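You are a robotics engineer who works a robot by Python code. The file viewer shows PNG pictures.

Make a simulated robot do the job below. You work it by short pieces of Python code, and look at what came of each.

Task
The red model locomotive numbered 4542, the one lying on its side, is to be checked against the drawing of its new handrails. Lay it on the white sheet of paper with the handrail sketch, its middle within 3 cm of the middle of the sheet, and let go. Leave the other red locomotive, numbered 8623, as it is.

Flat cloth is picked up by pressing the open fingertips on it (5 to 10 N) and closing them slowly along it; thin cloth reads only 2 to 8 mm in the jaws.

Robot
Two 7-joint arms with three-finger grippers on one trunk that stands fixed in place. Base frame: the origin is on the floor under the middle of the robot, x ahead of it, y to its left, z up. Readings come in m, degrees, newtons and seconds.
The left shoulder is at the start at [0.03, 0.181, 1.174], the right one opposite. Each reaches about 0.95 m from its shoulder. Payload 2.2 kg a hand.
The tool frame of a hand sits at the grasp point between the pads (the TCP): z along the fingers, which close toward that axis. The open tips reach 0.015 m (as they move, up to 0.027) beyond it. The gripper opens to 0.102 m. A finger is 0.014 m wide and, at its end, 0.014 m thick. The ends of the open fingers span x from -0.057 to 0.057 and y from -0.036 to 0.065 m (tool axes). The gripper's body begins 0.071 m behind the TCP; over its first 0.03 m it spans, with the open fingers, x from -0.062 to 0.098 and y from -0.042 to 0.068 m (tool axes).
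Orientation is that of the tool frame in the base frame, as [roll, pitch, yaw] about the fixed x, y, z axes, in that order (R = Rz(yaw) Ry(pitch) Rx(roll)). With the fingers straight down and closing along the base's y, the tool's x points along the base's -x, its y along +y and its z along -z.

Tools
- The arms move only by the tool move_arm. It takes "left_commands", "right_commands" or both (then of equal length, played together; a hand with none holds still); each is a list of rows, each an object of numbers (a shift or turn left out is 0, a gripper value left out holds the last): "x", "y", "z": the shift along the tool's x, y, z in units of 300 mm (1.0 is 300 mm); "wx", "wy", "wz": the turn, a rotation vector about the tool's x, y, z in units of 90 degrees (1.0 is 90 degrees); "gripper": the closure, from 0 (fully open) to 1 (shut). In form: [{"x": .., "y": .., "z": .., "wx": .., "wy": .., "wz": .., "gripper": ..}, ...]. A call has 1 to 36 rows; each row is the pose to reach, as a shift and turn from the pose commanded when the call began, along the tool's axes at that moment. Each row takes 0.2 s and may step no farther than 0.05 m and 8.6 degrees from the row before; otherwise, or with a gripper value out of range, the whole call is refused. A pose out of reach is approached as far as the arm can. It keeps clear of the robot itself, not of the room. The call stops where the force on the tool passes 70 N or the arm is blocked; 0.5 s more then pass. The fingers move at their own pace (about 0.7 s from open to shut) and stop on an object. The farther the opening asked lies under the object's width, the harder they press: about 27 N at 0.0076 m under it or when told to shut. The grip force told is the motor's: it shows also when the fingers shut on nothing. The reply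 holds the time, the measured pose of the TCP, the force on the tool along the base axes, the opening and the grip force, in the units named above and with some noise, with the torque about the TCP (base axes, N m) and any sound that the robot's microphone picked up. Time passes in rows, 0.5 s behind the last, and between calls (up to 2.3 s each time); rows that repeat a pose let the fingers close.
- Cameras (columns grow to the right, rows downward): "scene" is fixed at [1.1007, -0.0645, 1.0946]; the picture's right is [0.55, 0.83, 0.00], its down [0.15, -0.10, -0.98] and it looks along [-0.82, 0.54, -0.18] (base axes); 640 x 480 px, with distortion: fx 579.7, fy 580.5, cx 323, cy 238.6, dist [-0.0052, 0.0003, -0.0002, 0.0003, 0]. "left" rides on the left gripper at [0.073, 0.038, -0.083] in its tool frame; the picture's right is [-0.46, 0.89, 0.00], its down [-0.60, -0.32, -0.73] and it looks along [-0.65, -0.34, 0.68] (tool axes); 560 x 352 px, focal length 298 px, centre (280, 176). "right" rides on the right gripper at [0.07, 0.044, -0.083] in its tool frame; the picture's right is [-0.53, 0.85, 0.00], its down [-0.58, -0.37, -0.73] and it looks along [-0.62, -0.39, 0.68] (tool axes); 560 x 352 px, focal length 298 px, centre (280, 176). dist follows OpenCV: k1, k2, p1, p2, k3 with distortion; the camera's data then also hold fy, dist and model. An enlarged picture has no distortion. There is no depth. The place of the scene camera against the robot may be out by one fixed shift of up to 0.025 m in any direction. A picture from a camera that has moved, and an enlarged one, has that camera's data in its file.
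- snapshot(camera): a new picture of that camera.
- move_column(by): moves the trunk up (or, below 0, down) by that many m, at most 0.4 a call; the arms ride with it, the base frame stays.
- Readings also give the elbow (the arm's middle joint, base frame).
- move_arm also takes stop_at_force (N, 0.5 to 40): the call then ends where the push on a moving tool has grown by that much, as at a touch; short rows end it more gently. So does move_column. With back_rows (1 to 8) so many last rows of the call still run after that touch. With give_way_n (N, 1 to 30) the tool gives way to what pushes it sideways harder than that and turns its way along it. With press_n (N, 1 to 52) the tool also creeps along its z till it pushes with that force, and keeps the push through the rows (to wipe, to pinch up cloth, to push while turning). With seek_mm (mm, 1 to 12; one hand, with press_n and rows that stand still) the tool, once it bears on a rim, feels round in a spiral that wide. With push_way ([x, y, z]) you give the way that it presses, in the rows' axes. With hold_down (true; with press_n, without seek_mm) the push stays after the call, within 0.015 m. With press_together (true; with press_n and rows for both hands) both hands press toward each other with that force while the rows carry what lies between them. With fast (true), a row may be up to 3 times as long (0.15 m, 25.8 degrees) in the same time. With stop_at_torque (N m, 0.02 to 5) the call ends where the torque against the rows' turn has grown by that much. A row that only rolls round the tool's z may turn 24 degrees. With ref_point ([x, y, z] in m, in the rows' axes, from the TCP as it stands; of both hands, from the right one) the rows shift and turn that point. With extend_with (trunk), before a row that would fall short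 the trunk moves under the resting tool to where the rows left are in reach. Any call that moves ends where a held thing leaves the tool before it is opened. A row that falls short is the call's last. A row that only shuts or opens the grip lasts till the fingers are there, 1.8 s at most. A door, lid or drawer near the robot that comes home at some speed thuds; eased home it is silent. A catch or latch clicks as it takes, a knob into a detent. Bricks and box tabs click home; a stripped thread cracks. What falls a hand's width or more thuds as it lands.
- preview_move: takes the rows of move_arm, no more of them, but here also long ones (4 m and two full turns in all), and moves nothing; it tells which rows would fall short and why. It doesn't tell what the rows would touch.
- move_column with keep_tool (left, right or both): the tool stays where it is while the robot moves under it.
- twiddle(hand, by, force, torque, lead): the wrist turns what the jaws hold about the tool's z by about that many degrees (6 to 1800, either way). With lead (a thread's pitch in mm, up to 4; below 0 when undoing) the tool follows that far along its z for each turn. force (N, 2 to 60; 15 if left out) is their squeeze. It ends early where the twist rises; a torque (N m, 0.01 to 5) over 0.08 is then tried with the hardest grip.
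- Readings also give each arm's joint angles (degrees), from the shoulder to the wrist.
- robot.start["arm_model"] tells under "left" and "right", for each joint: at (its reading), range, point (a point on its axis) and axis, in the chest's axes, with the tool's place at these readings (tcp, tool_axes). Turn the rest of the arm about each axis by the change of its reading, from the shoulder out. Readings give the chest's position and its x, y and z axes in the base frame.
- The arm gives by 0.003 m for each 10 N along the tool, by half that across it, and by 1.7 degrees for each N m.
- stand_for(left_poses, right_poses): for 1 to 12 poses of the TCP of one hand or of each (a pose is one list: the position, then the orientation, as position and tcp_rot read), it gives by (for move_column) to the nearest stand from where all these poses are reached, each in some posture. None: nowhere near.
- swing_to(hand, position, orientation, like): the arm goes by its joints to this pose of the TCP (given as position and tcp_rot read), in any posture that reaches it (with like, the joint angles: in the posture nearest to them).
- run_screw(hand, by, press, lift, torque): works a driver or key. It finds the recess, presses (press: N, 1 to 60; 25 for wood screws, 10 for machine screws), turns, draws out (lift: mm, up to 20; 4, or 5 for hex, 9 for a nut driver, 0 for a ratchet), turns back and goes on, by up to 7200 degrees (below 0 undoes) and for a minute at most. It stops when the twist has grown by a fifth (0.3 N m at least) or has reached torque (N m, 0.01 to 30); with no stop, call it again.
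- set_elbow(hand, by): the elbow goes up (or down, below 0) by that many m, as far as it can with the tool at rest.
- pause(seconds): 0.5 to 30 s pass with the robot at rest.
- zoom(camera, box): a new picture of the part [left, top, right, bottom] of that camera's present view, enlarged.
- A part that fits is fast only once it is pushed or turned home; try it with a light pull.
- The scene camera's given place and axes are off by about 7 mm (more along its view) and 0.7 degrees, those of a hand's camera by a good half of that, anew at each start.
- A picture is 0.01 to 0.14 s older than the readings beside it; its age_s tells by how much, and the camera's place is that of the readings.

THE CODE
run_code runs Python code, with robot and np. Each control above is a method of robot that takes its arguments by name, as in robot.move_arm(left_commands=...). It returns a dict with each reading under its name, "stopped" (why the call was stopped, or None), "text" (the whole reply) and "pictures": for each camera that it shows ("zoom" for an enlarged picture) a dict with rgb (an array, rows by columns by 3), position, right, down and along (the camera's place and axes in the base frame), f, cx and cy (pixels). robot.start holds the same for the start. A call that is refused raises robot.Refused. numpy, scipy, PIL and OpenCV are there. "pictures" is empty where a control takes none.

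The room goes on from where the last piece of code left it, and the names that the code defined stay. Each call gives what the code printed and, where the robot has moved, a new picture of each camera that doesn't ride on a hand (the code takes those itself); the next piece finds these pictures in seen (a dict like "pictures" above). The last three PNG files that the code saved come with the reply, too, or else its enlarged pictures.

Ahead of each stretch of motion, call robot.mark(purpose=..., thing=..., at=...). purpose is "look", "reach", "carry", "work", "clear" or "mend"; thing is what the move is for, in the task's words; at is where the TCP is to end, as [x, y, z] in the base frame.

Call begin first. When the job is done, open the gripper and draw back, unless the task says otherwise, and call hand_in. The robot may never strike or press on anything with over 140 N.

Request:
begin()

```text
The code runs in /workdir/runs/start0.
time: 0.0
left_position: [0.4164, 0.473, 1.0082]
left_tcp_rot: [-180.0, -0.1, 180.0]
left_wrist_force: [-0.4, -0.1, 0.0]
left_ft_torque: [0.03, 0.02, 0.0]
left_finger_gap: 0.1002
left_grip_force: 0.0
left_joint angles: [33.1, 15.2, 8.3, 103.4, -24.2, 44.4, -17.0]
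left_elbow: [0.1618, 0.3782, 1.4622]
right_position: [0.4934, 0.0367, 1.0446]
right_tcp_rot: [-179.9, -0.1, 179.9]
right_wrist_force: [-0.1, -0.4, -0.4]
right_ft_torque: [-0.01, -0.01, -0.02]
right_finger_gap: 0.0998
right_grip_force: 0.0
right_joint angles: [-27.2, 34.6, 10.3, 94.9, -22.8, 51.9, 43.2]
right_elbow: [0.2674, -0.1568, 1.4602]
trunk travel left (down, up): [-0.259, 0.281]
chest position: [0.0035, 0.0017, 1.1722]
chest axes: [[1.0, 0.0, -0.0029], [0.0, 1.0, -0.0017], [0.0029, 0.0017, 1.0]]
at 0 s; pictures: scene
```

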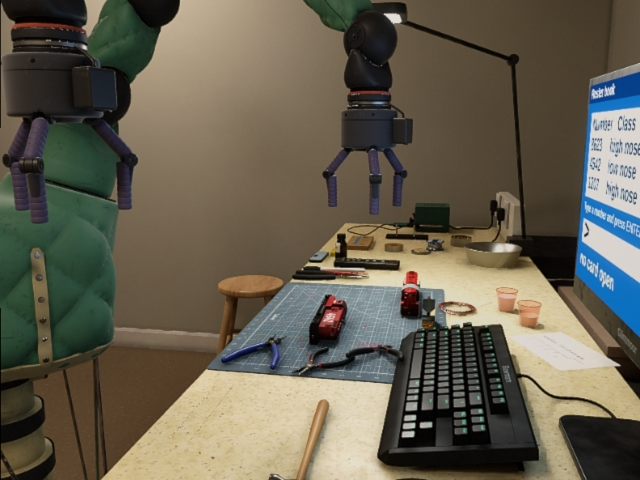

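```python
from PIL import Image
print(robot.start.keys())
print(robot.start['arm_model'])
def save(p,name):
    Image.fromarray(np.asarray(p['rgb']).astype('uint8')).save(name)
P={}
for c in ['left','right']:
    r=robot.snapshot(camera=c)
    p=r['pictures'][c]; P[c]=p
    print({k:v for k,v in p.items() if k!='rgb'})
    Image.fromarray(p['rgb']).resize((1120,704),Image.LANCZOS).save(c+'.png')
r=robot.zoom(camera='scene',box=[200,220,640,480])
print(r['text'])
p=r['pictures']['zoom'];print({k:v for k,v in p.items() if k!='rgb'},p['rgb'].shape)
save(p,'z.png')
print({k:v for k,v in robot.start['pictures']['scene'].items() if k!='rgb'})
```

```text
dict_keys(['stopped', 'text', 'time', 'left_position', 'left_tcp_rot', 'left_wrist_force', 'left_ft_torque', 'left_finger_gap', 'left_grip_force', 'left_joint angles', 'left_elbow', 'right_position', 'right_tcp_rot', 'right_wrist_force', 'right_ft_torque', 'right_finger_gap', 'right_grip_force', 'right_joint angles', 'right_elbow', 'trunk travel left (down, up)', 'chest position', 'chest axes', 'pictures', 'arm_model'])
{'left': {'at': [33.13, 15.16, 8.29, 103.4, -24.2, 44.38, -17.01], 'range': [[-129.0, 129.0], [-84.0, 118.0], [-26.0, 95.0], [2.0, 147.0], [-164.0, 164.0], [-115.0, 115.0], [-172.0, 172.0]], 'point': [[0.0271, 0.1221, -0.1557], [0.0266, 0.1793, 0.0017], [0.0672, 0.2661, 0.1625], [0.1584, 0.3758, 0.2896], [0.2518, 0.4207, 0.2353], [0.4098, 0.4692, 0.0682], [0.4101, 0.4693, -0.0018]], 'axis': [[-0.0027, 0.3413, 0.94], [-0.5458, 0.7871, -0.2874], [-0.5458, 0.7871, -0.2874], [-0.5458, 0.7871, -0.2874], [-0.6721, -0.2063, 0.7111], [-0.2927, 0.9562, 0.0008], [-0.0047, -0.0023, 1.0]], 'slides': [False, False, False, False, False, False, False], 'tcp': [0.4108, 0.4697, -0.1603], 'tool_axes': [[-1.0, -0.0001, -0.0047],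 [-0.0001, 1.0, 0.0023], [0.0047, 0.0023, -1.0]]}, 'right': {'at': [-27.17, 34.59, 10.27, 94.9, -22.83, 51.87, 43.19], 'range': [[-129.0, 129.0], [-84.0, 118.0], [-26.0, 95.0], [2.0, 147.0], [-164.0, 164.0], [-115.0, 115.0], [-172.0, 172.0]], 'point': [[0.0271, -0.1255, -0.1561], [0.0266, -0.1832, 0.0011], [0.1207, -0.1907, 0.1628], [0.2618, -0.159, 0.2876], [0.3513, -0.0953, 0.2474], [0.4868, 0.0315, 0.1033], [0.4871, 0.0317, 0.0333]], 'axis': [[0.0027, 0.3445, -0.9388], [-0.4575, 0.8352, 0.3051], [-0.4575, 0.8352, 0.3051], [-0.4575, 0.8352, 0.3051], [0.5764, 0.5399, -0.6135], [-0.6844, 0.7291, -0.0014], [0.0046, 0.0024, -1.0]], 'slides': [False, False, False, False, False, False, False], 'tcp': [0.4879, 0.0321, -0.1252], 'tool_axes': [[-1.0, 0.0, -0.0046], [0.0, 1.0, 0.0024], [0.0046, 0.0024, -1.0]]}}
{'position': array([0.3437, 0.5123, 1.0894]), 'right': array([4.644e-01, 8.857e-01, 2.000e-04]), 'down': array([ 0.6041, -0.317 ,  0.7312]), 'along': array([ 0.6476, -0.3394, -0.6822]), 'f': 298.5, 'cx': 280.0, 'cy': 176.0, 'age_s': 0.11}
{'position': array([0.4254, 0.0784, 1.1248]), 'right': array([ 0.5341,  0.8454, -0.001 ]), 'down': array([ 0.5775, -0.3639,  0.7308]), 'along': array([ 0.6175, -0.3909, -0.6826]), 'f': 298.5, 'cx': 280.0, 'cy': 176.0, 'age_s': 0.122}
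1.45 times; it has an f, cx and cy of its own
{'position': array([ 1.1007, -0.0645,  1.0946]), 'right': array([0.553 , 0.8332, 0.    ]), 'down': array([ 0.15  , -0.0995, -0.9837]), 'along': array([-0.8196,  0.544 , -0.18  ]), 'f': 841.7, 'cx': 178.7, 'cy': 127.4, 'age_s': 0.118} (480, 640, 3)
{'position': array([ 1.1007, -0.0645,  1.0946]), 'right': array([0.553 , 0.8332, 0.    ]), 'down': array([ 0.15  , -0.0995, -0.9837]), 'along': array([-0.8196,  0.544 , -0.18  ]), 'f': 579.7, 'cx': 323.0, 'cy': 238.6, 'fy': 580.5, 'dist': array([-0.0052,  0.0003, -0.0002,  0.0003,  0.    ]), 'model': 'radial', 'age_s': 0.118}
at 0 s; pictures: left.png, right.png, z.png
```

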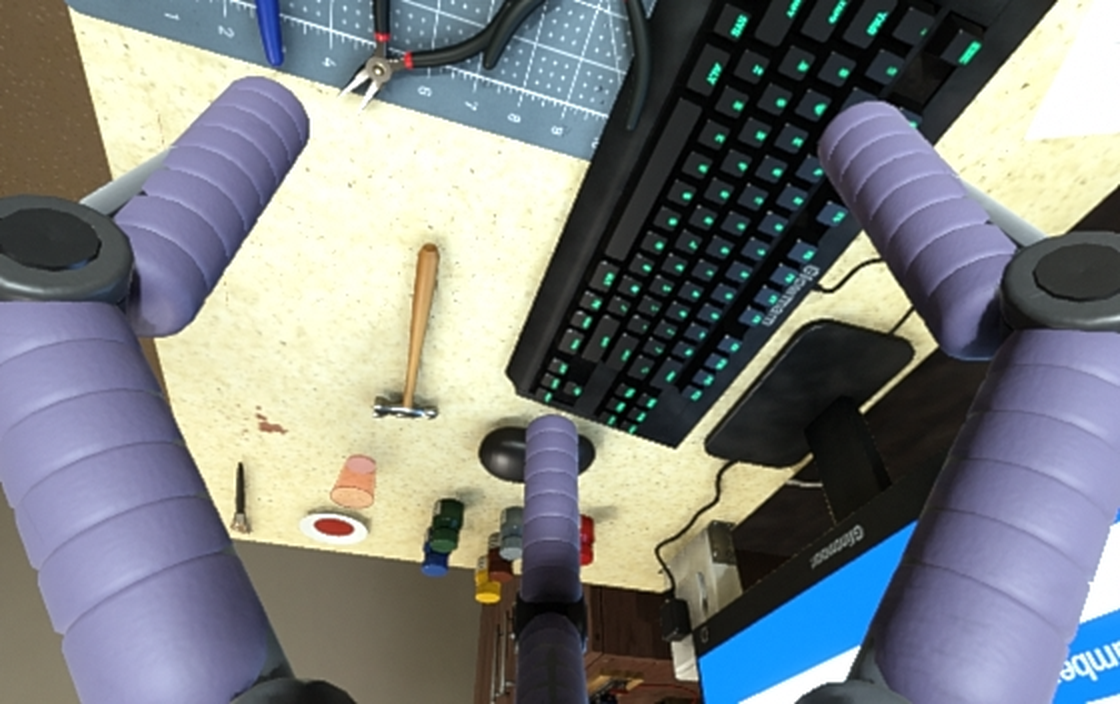

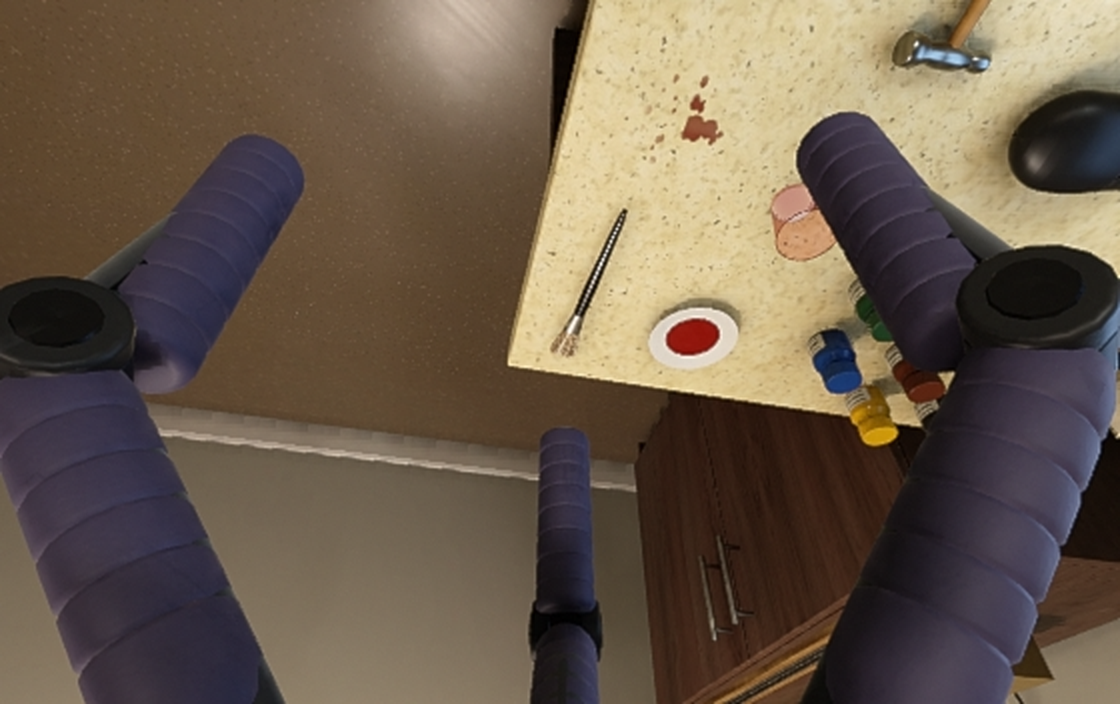

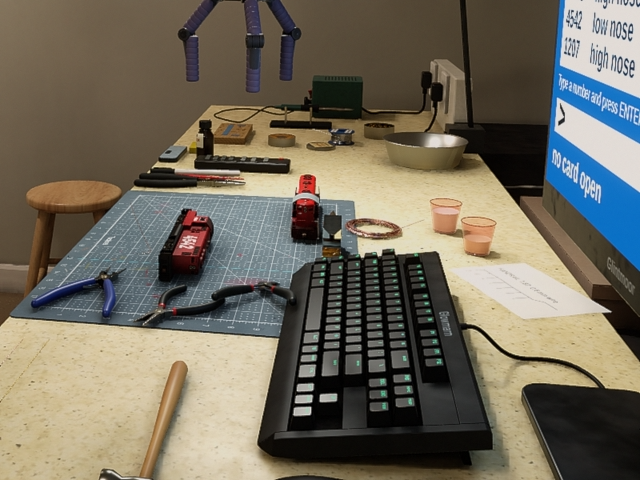

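```python
Z={}
for n,b in [('loco',[280,280,380,355]),('sheet',[495,300,635,405]),('mid',[360,255,520,375])]:
    r=robot.zoom(camera='scene',box=b)
    p=r['pictures']['zoom'];Z[n]=p;print({k:v for k,v in p.items() if k!='rgb'},p['rgb'].shape)
    Image.fromarray(p['rgb']).resize((1280,960),Image.LANCZOS).save(n+'.png')
```

```text
{'position': array([ 1.1007, -0.0645,  1.0946]), 'right': array([0.553 , 0.8332, 0.    ]), 'down': array([ 0.15  , -0.0995, -0.9837]), 'along': array([-0.8196,  0.544 , -0.18  ]), 'f': 3709.2, 'cx': 275.3, 'cy': -264.4, 'age_s': 0.118} (480, 640, 3)
{'position': array([ 1.1007, -0.0645,  1.0946]), 'right': array([0.553 , 0.8332, 0.    ]), 'down': array([ 0.15  , -0.0995, -0.9837]), 'along': array([-0.8196,  0.544 , -0.18  ]), 'f': 2642.4, 'cx': -784.3, 'cy': -279.3, 'age_s': 0.118} (480, 640, 3)
{'position': array([ 1.1007, -0.0645,  1.0946]), 'right': array([0.553 , 0.8332, 0.    ]), 'down': array([ 0.15  , -0.0995, -0.9837]), 'along': array([-0.8196,  0.544 , -0.18  ]), 'f': 2316.6, 'cx': -147.9, 'cy': -65.2, 'age_s': 0.118} (480, 640, 3)
at 0 s; pictures: loco.png, sheet.png, mid.png
```

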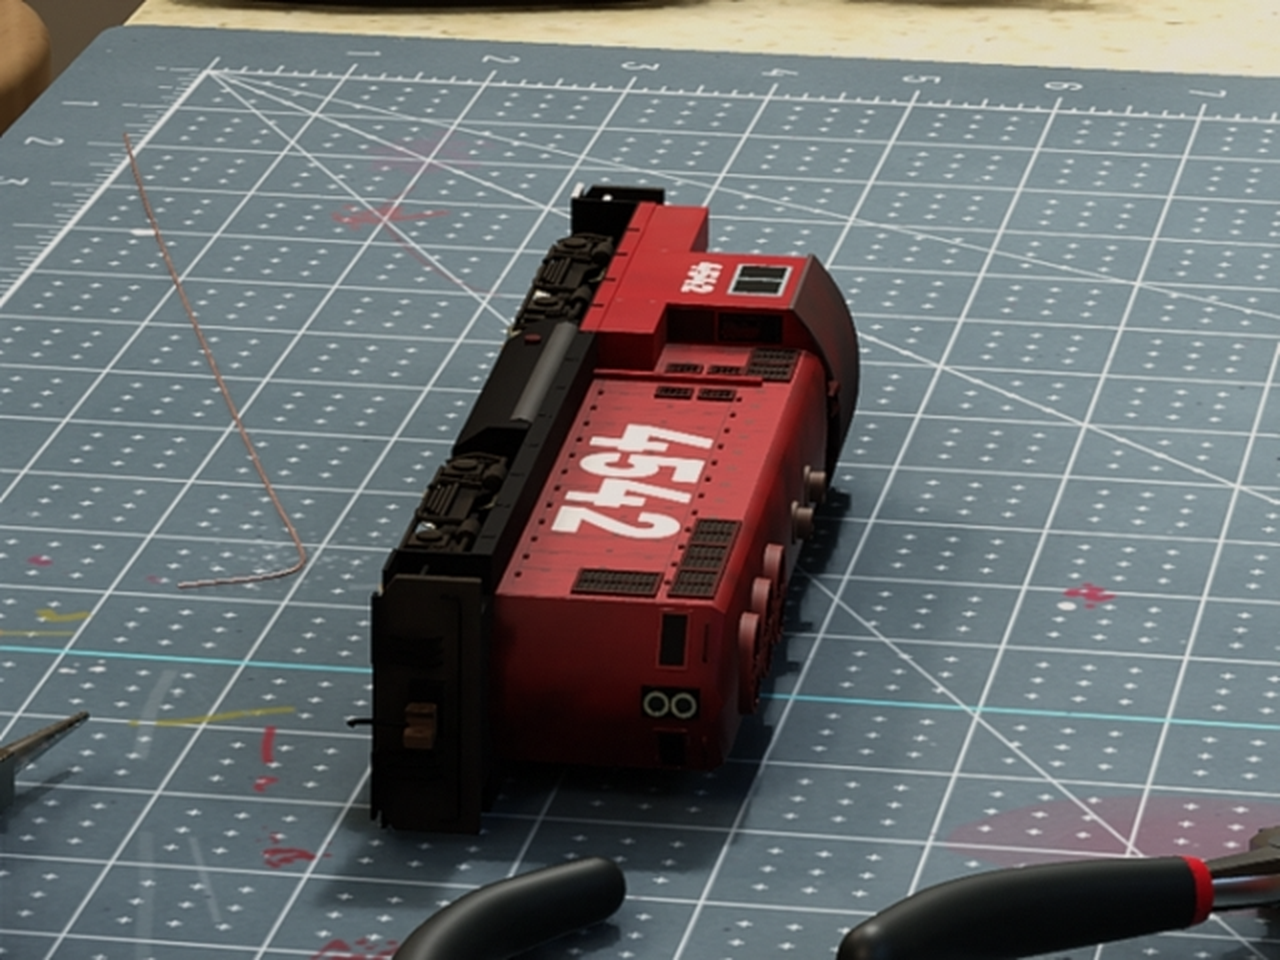

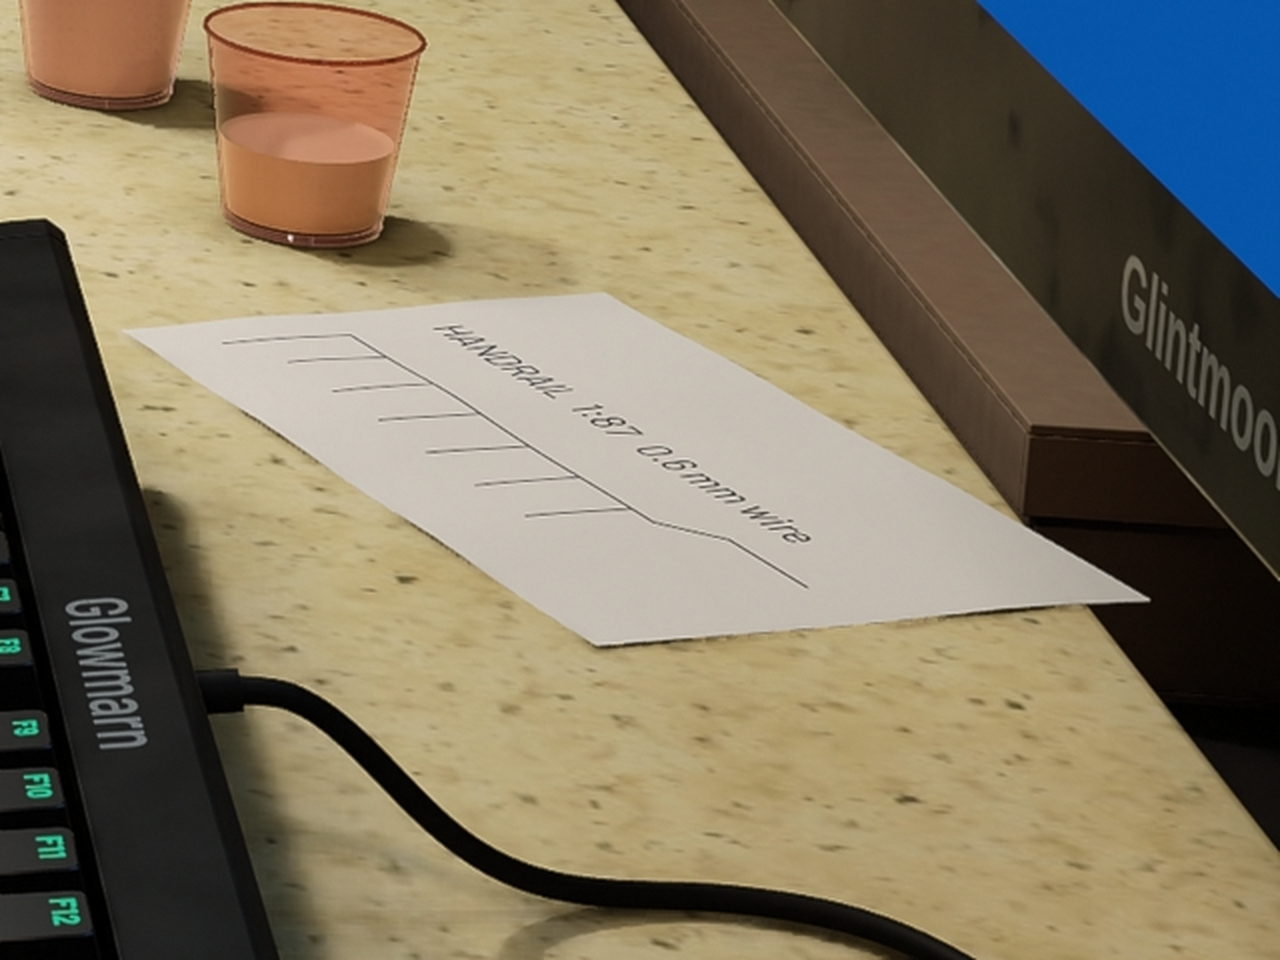

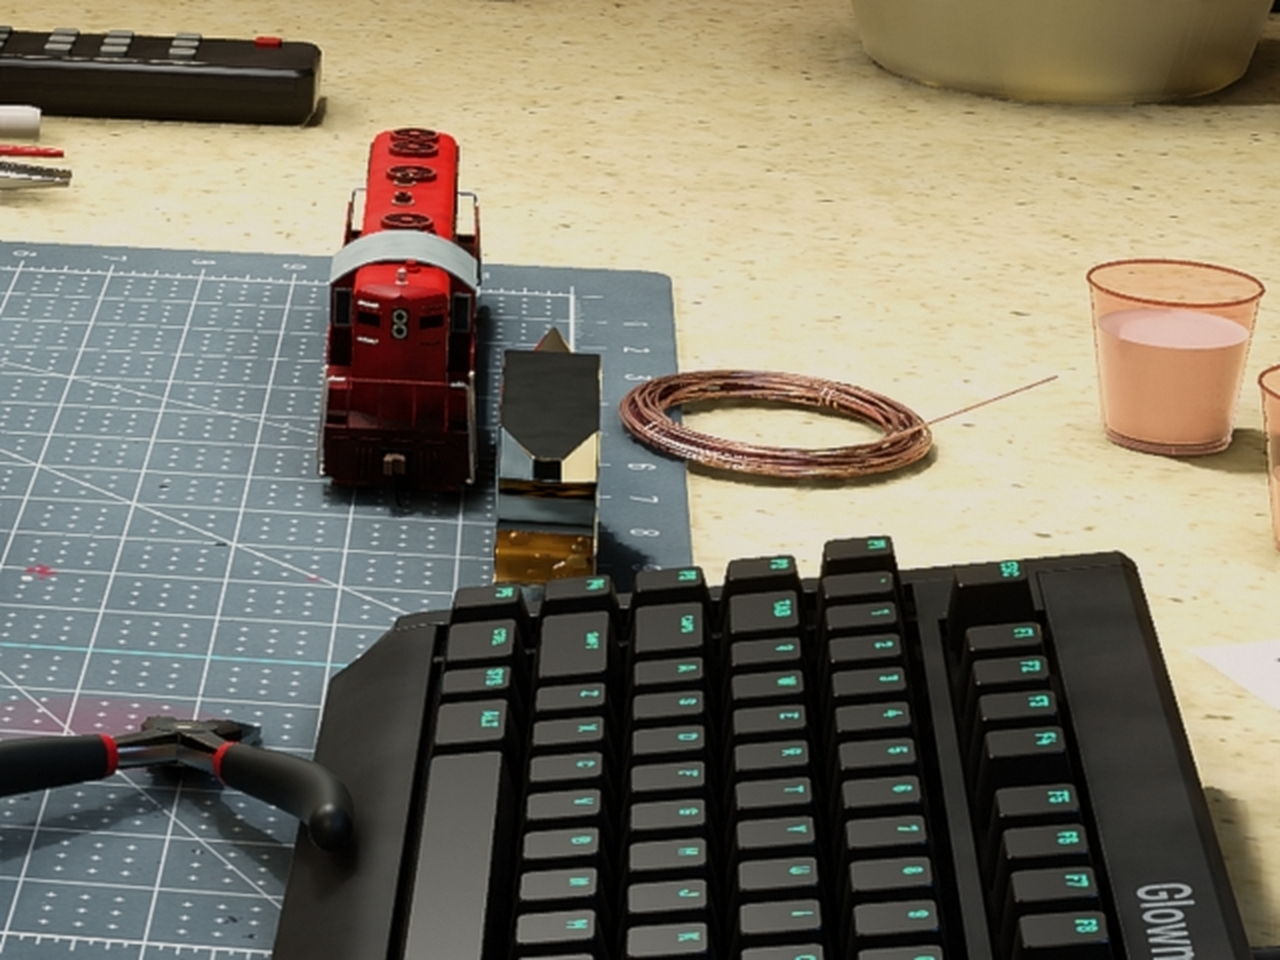

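```python
for n,c,b in [('s1','scene',[195,325,335,430]),('l1','left',[20,0,240,140]),('l2','left',[400,0,560,100])]:
    r=robot.zoom(camera=c,box=b)
    p=r['pictures']['zoom'];Z[n]=p;print({k:v for k,v in p.items() if k!='rgb'},p['rgb'].shape)
    h,w=p['rgb'].shape[:2]
    Image.fromarray(p['rgb']).resize((2*w,2*h),Image.LANCZOS).save(n+'.png')
```

```text
{'position': array([ 1.1007, -0.0645,  1.0946]), 'right': array([0.553 , 0.8332, 0.    ]), 'down': array([ 0.15  , -0.0995, -0.9837]), 'along': array([-0.8196,  0.544 , -0.18  ]), 'f': 2647.0, 'cx': 585.2, 'cy': -394.0, 'age_s': 0.118} (480, 640, 3)
{'position': array([0.3437, 0.5123, 1.0894]), 'right': array([4.644e-01, 8.857e-01, 2.000e-04]), 'down': array([ 0.6041, -0.317 ,  0.7312]), 'along': array([ 0.6476, -0.3394, -0.6822]), 'f': 750.4, 'cx': 657.1, 'cy': 442.5, 'age_s': 0.11} (352, 560, 3)
{'position': array([0.3437, 0.5123, 1.0894]), 'right': array([4.644e-01, 8.857e-01, 2.000e-04]), 'down': array([ 0.6041, -0.317 ,  0.7312]), 'along': array([ 0.6476, -0.3394, -0.6822]), 'f': 1044.6, 'cx': -420.0, 'cy': 616.0, 'age_s': 0.11} (352, 560, 3)
at 0 s; pictures: s1.png, l1.png, l2.png
```

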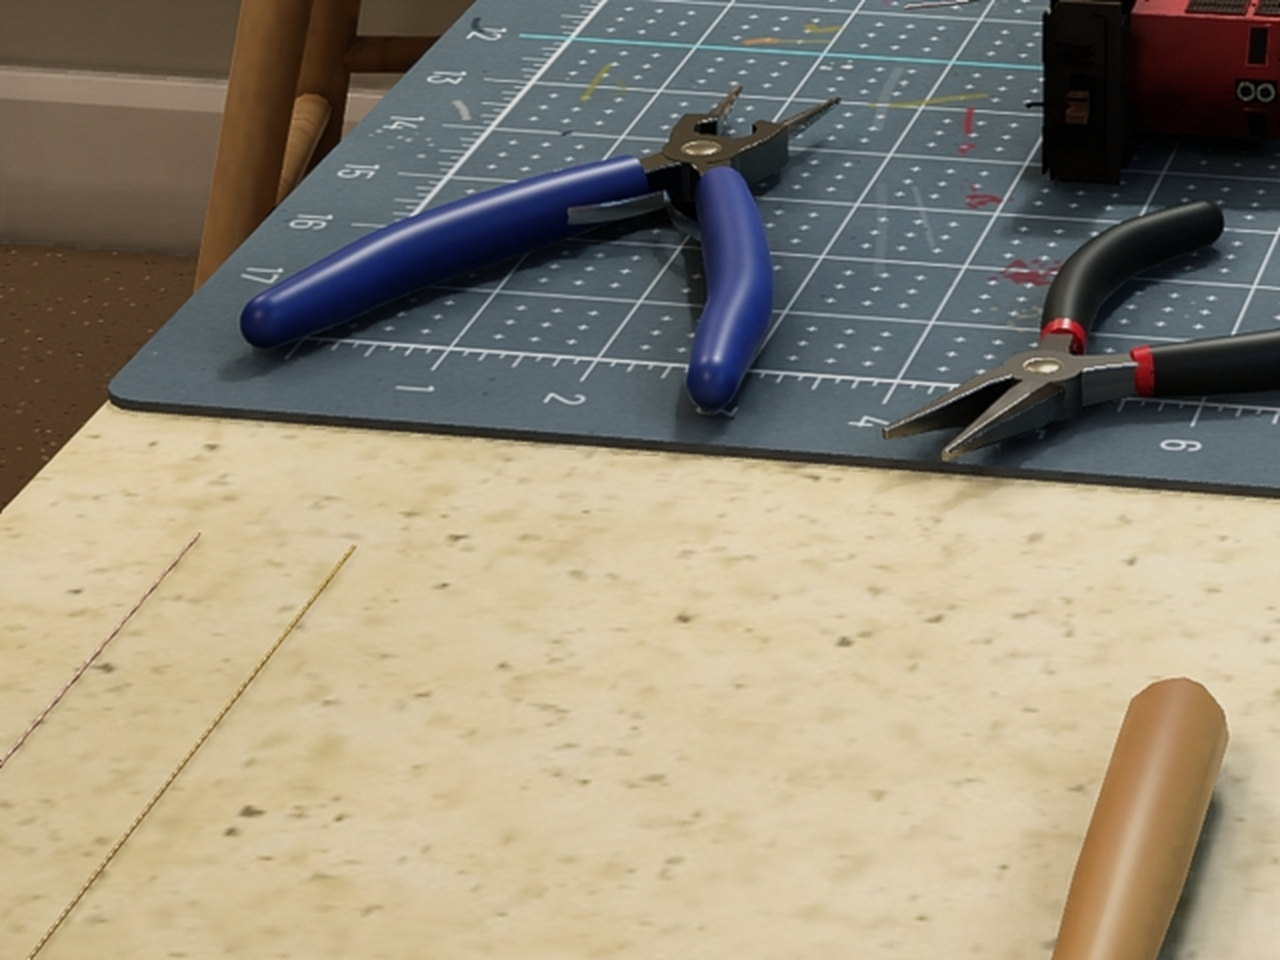

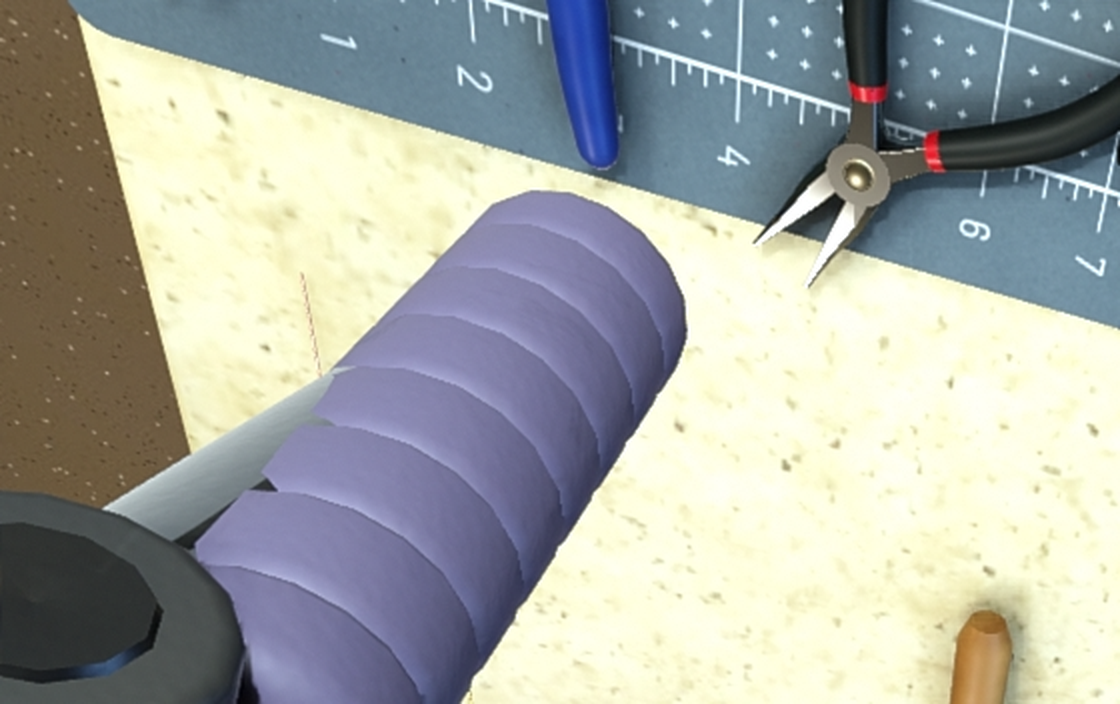

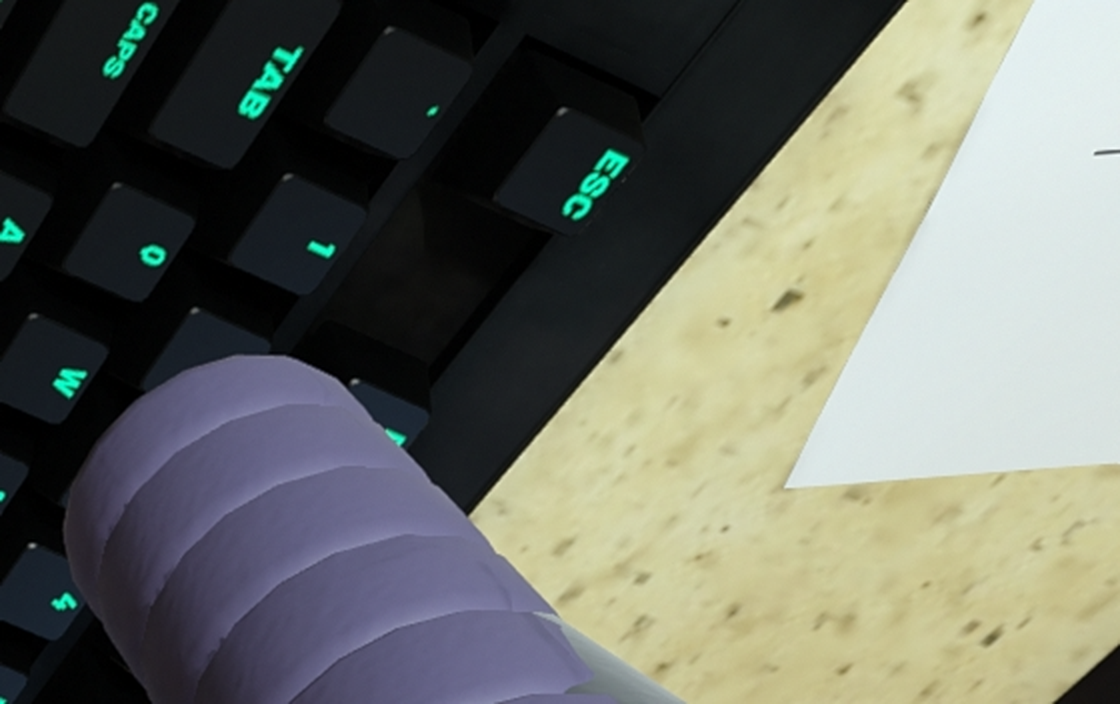

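```python
def ray(p,u,v,s=2):
    u=(u+0.5)/s-0.5; v=(v+0.5)/s-0.5
    d=np.array(p['along'])+np.array(p['right'])*(u-p['cx'])/p['f']+np.array(p['down'])*(v-p['cy'])/p.get('fy',p['f'])
    return np.array(p['position']),d/np.linalg.norm(d)
def tri(*rs):
    A=np.zeros((3,3));b=np.zeros(3)
    for o,d in rs:
        M=np.eye(3)-np.outer(d,d);A+=M;b+=M@o
    x=np.linalg.solve(A,b)
    return x,[np.linalg.norm(np.cross(x-o,d)) for o,d in rs]
def onz(r,z):
    o,d=r;return o+d*(z-o[2])/d[2]
def proj(p,X,s=2):
    d=np.array(X)-p['position'];w=d@p['along']
    return ((p['cx']+p['f']*(d@p['right'])/w+0.5)*s-0.5,(p['cy']+p.get('fy',p['f'])*(d@p['down'])/w+0.5)*s-0.5)
np.set_printoptions(precision=4,suppress=True)
pairs={'m2':(('s1',565,400),('l1',475,79)),'m1':(('s1',415,389),('l1',338,43)),'m4':(('s1',866,422),('l1',733,157)),'m6':(('s1',1180,446),('l1',975,231)),
'pivot':(('s1',1043,365),('l1',858,175)),'spot1':(('s1',684,619),('l1',679,427)),'spot2':(('s1',844,641),('l1',786,465)),'wire':(('s1',199,534),('l1',302,272)),
'corner':(('sheet',597,646),('l2',785,488)),'spot3':(('sheet',405,579),('l2',788,299)),'spot4':(('sheet',905,799),('l2',991,637)),'esc':(('mid',1009,570),('l2',596,185))}
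for k,(a,b) in pairs.items():
    print(k,*tri(ray(Z[a[0]],*a[1:]),ray(Z[b[0]],*b[1:])))
# left-right
for k,a,b in [('stain',(270,427),(701,130)),('dish',(334,527),(692,337)),('brush',(240,463),(625,210))]:
    print(k,*tri(ray(P['left'],*a),ray(P['right'],*b)))
```

```text
m2 [0.3646 0.3033 0.7485] [np.float64(0.0017248765371776845), np.float64(0.0017248765371775368)]
m1 [0.3468 0.2845 0.7488] [np.float64(0.0021513386465767887), np.float64(0.002151338646576786)]
m4 [0.4014 0.3395 0.7488] [np.float64(0.0009165329505851402), np.float64(0.0009165329505848888)]
m6 [0.4388 0.3761 0.7492] [np.float64(0.00039904889544456956), np.float64(0.00039904889544458696)]
pivot [0.4152 0.3648 0.7574] [np.float64(0.0007376160733294938), np.float64(0.0007376160733295345)]
spot1 [0.4452 0.2813 0.7477] [np.float64(0.002105348116972393), np.float64(0.0021053481169725145)]
spot2 [0.4657 0.2973 0.7478] [np.float64(0.0016870139756152464), np.float64(0.0016870139756155309)]
wire [0.3754 0.2337 0.7473] [np.float64(0.0026328658569485545), np.float64(0.002632865856948531)]
corner [0.6246 0.6748 0.7515] [np.float64(0.003447057133321551), np.float64(0.0034470571333215685)]
spot3 [0.5889 0.6744 0.7506] [np.float64(0.0034093554569128606), np.float64(0.0034093554569127904)]
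spot4 [0.6701 0.7024 0.7438] [np.float64(0.014484662259027045), np.float64(0.014484662259027033)]
esc [0.5237 0.6271 0.8001] [np.float64(0.0036892223113862534), np.float64(0.003689222311386115)]
stain [0.6258 0.0564 0.7575] [np.float64(0.002359444895486483), np.float64(0.002359444895486432)]
dish [ 0.795  -0.022   0.7638] [np.float64(0.0006050933134404208), np.float64(0.0006050933134403689)]
brush [ 0.6512 -0.0118  0.7618] [np.float64(0.0015244887586627887), np.float64(0.0015244887586627776)]
at 0 s; pictures: none, as the robot has not moved
```

```python
zt=0.749
for n,uv in [('A',(122,331)),('B',(605,293)),('C',(1150,600)),('D',(597,646)),('cup',(303,228)),('cup2',(100,92)),('edge1',(620,5)),('edge2',(1279,850))]:
    print(n,onz(ray(Z['sheet'],*uv),0.75))
print('loco')
for n,uv,z in [('near pilot bottom L',(378,828),.75),('near pilot bottom R',(480,833),.75),('near pilot top L',(385,577),.785),('near pilot top R',(482,578),.785),('far top L',(585,187),.785),('far top R',(663,189),.785),('cab far top',(812,255),.785),('cab near top',(795,308),.785),('hood near top',(722,603),.779),('hood near bottom',(722,765),.756),('tank1',(457,440),.78),('tank2',(515,337),.78),('cabroof',(858,350),.768)]:
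    print(n,onz(ray(Z['loco'],*uv),z))
print('grid')
for uv in [(210,71),(349,77),(489,84),(630,90),(772,97),(915,103),(1058,110),(1202,117)]:
    print(onz(ray(Z['loco'],*uv),.75))
for n,uv,z in [('loco2 near',(398,490),.75),('loco2 far top',(415,132),.80),('coil',(775,430),.752)]:
    print(n,onz(ray(Z['mid'],*uv),z))
for n,c,b in [('mon',  'scene',[400,0,640,480]),('hand','scene',[290,60,450,230]),('l3','left',[300,130,560,352])]:
    r=robot.zoom(camera=c,box=b)
    p=r['pictures']['zoom'];Z[n]=p;print({k:v for k,v in p.items() if k!='rgb'},p['rgb'].shape)
    h,w=p['rgb'].shape[:2]
    Image.fromarray(p['rgb']).resize((2*w,2*h),Image.LANCZOS).save(n+'.png')
```

```text
A [0.4848 0.7272 0.75  ]
B [0.5223 0.822  0.75  ]
C [0.6631 0.7637 0.75  ]
D [0.6242 0.6711 0.75  ]
cup [0.4655 0.8059 0.75  ]
cup2 [0.3834 0.8453 0.75  ]
edge1 [0.4054 0.9983 0.75  ]
edge2 [0.7252 0.6887 0.75  ]
loco
near pilot bottom L [0.3297 0.4204 0.75  ]
near pilot bottom R [0.3385 0.4304 0.75  ]
near pilot top L [0.3331 0.4195 0.785 ]
near pilot top R [0.3403 0.4296 0.785 ]
far top L [0.1966 0.5418 0.785 ]
far top R [0.2041 0.551  0.785 ]
cab far top [0.2453 0.5493 0.785 ]
cab near top [0.2657 0.5317 0.785 ]
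hood near top [0.351  0.4596 0.779 ]
hood near bottom [0.3486 0.4613 0.756 ]
tank1 [0.2774 0.4664 0.78  ]
tank2 [0.2417 0.4994 0.78  ]
cabroof [0.2426 0.5598 0.768 ]
grid
[-0.0055  0.5964  0.75  ]
[0.0118 0.615  0.75  ]
[0.0296 0.6332 0.75  ]
[0.0468 0.6518 0.75  ]
[0.0646 0.67   0.75  ]
[0.0818 0.6887 0.75  ]
[0.0995 0.7069 0.75  ]
[0.1171 0.725  0.75  ]
loco2 near [0.308  0.6602 0.75  ]
loco2 far top [0.1925 0.7684 0.8   ]
coil [0.3284 0.7659 0.752 ]
{'position': array([ 1.1007, -0.0645,  1.0946]), 'right': array([0.553 , 0.8332, 0.    ]), 'down': array([ 0.15  , -0.0995, -0.9837]), 'along': array([-0.8196,  0.544 , -0.18  ]), 'f': 579.4, 'cx': 316.4, 'cy': 238.4, 'age_s': 0.118} (480, 640, 3)
{'position': array([ 1.1007, -0.0645,  1.0946]), 'right': array([0.553 , 0.8332, 0.    ]), 'down': array([ 0.15  , -0.0995, -0.9837]), 'along': array([-0.8196,  0.544 , -0.18  ]), 'f': 1638.1, 'cx': 187.0, 'cy': 504.1, 'age_s': 0.118} (480, 640, 3)
{'position': array([0.3437, 0.5123, 1.0894]), 'right': array([0.4644, 0.8857, 0.0002]), 'down': array([ 0.6041, -0.317 ,  0.7312]), 'along': array([ 0.6476, -0.3394, -0.6822]), 'f': 473.3, 'cx': 116.0, 'cy': 72.9, 'age_s': 0.11} (352, 560, 3)
at 0 s; pictures: mon.png, hand.png, l3.png
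```

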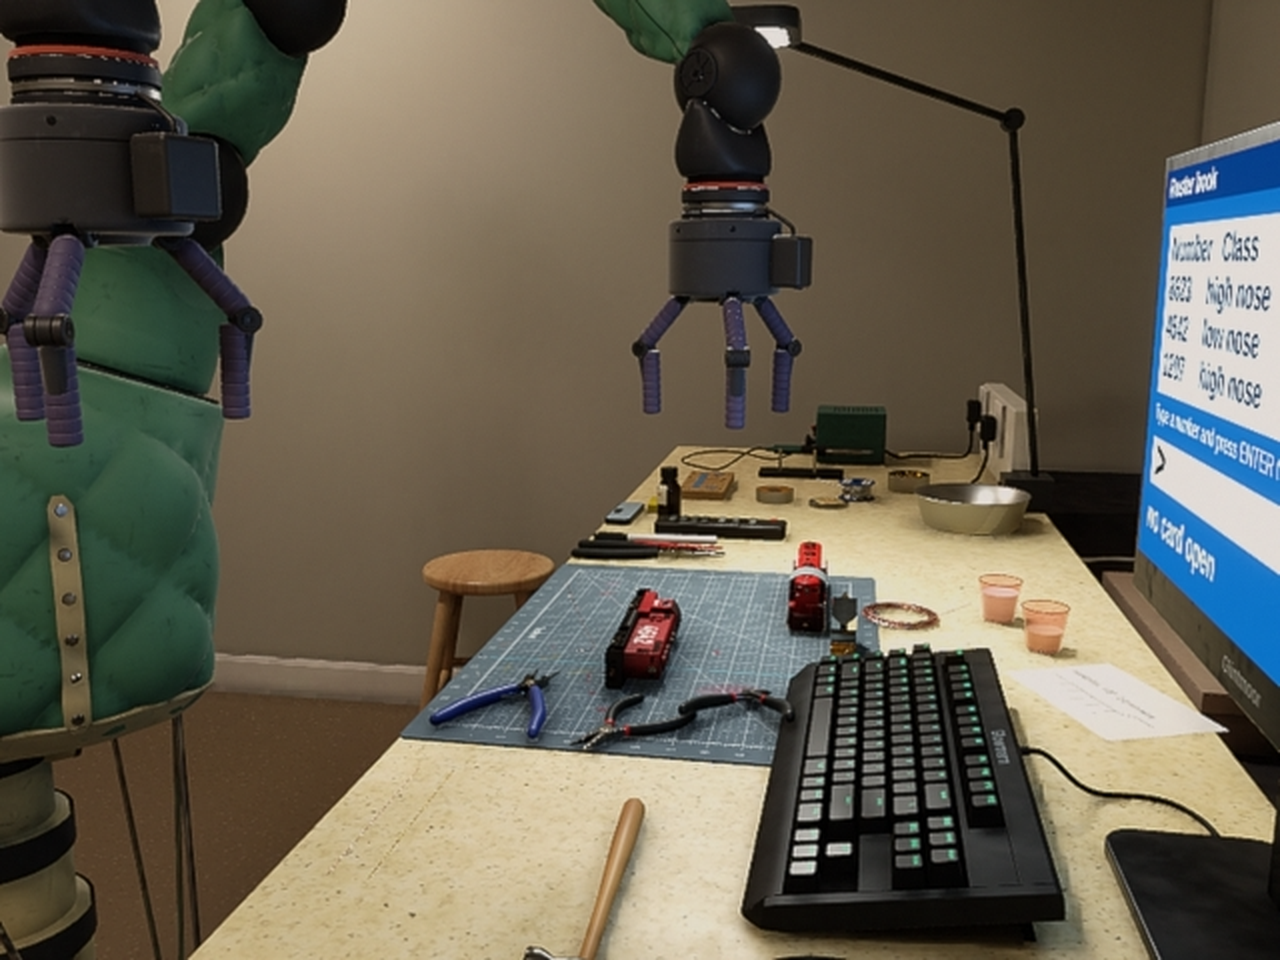

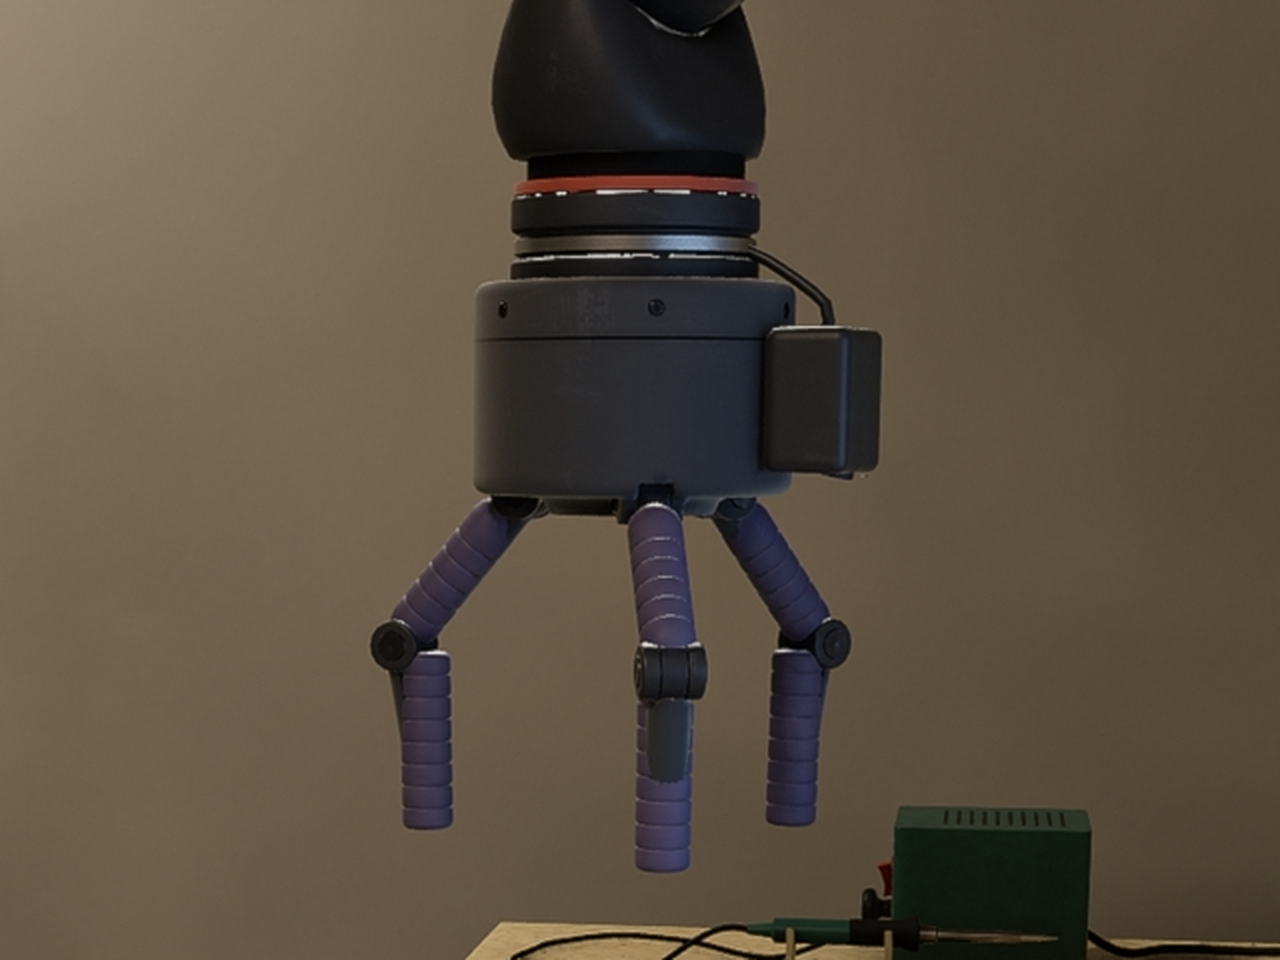

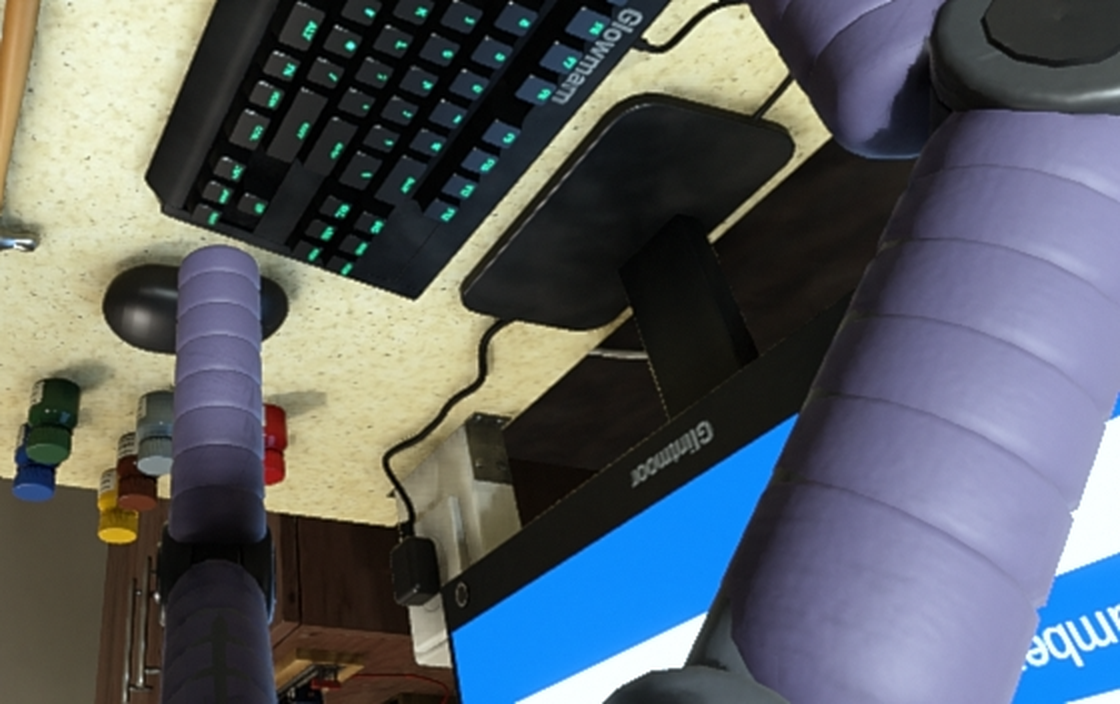

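```python
for X in [(0.4164,0.531,0.993),(0.4664,0.444,0.993),(0.3664,0.444,0.993),(0.4164,0.473,1.079)]:
    print(proj(Z['hand'],X))
for X in [(0.4934,0.0947,1.0296),(0.5434,0.0077,1.0296),(0.4434,0.0077,1.0296)]:
    print(proj(Z['mon'],X))
G=tri(ray(Z['sheet'],1133,295),ray(Z['l3'],704,433));print('G',G)
print(tri(ray(Z['mon'],1243,680),ray(Z['l3'],672,453)))
for n,c,b in [('mon1','scene',[500,240,640,400]),('mon2','scene',[500,40,640,160]),('rh','scene',[0,40,200,240])]:
    r=robot.zoom(camera=c,box=b)
    p=r['pictures']['zoom'];Z[n]=p;print({k:v for k,v in p.items() if k!='rgb'},p['rgb'].shape)
    h,w=p['rgb'].shape[:2]
    Image.fromarray(p['rgb']).resize((2*w,2*h),Image.LANCZOS).save(n+'.png')
```

```text
(np.float64(801.6782676959658), np.float64(783.9483281708489))
(np.float64(667.6841415251649), np.float64(824.5536214689857))
(np.float64(438.85276025401583), np.float64(786.5825258344555))
(np.float64(640.2021594554064), np.float64(469.92348722218514))
(np.float64(238.26753407125614), np.float64(393.71193301450876))
(np.float64(67.2286451794962), np.float64(416.0474981874576))
(np.float64(37.236385796788795), np.float64(395.0847247993334))
G (array([0.7918, 0.5133, 0.8922]), [np.float64(0.0029238049118010126), np.float64(0.0029238049118008955)])
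(array([0.8093, 0.4977, 0.8916]), [np.float64(0.0021520772509005612), np.float64(0.002152077250900444)])
{'position': array([ 1.1007, -0.0645,  1.0946]), 'right': array([0.553 , 0.8332, 0.    ]), 'down': array([ 0.15  , -0.0995, -0.9837]), 'along': array([-0.8196,  0.544 , -0.18  ]), 'f': 1737.4, 'cx': -330.3, 'cy': -4.3, 'age_s': 0.118} (480, 640, 3)
{'position': array([ 1.1007, -0.0645,  1.0946]), 'right': array([0.553 , 0.8332, 0.    ]), 'down': array([ 0.15  , -0.0995, -0.9837]), 'along': array([-0.8196,  0.544 , -0.18  ]), 'f': 2317.0, 'cx': -653.9, 'cy': 793.7, 'age_s': 0.118} (480, 640, 3)
{'position': array([ 1.1007, -0.0645,  1.0946]), 'right': array([0.553 , 0.8332, 0.    ]), 'down': array([ 0.15  , -0.0995, -0.9837]), 'along': array([-0.8196,  0.544 , -0.18  ]), 'f': 1389.8, 'cx': 776.0, 'cy': 476.4, 'age_s': 0.118} (480, 640, 3)
at 0 s; pictures: mon1.png, mon2.png, rh.png
```

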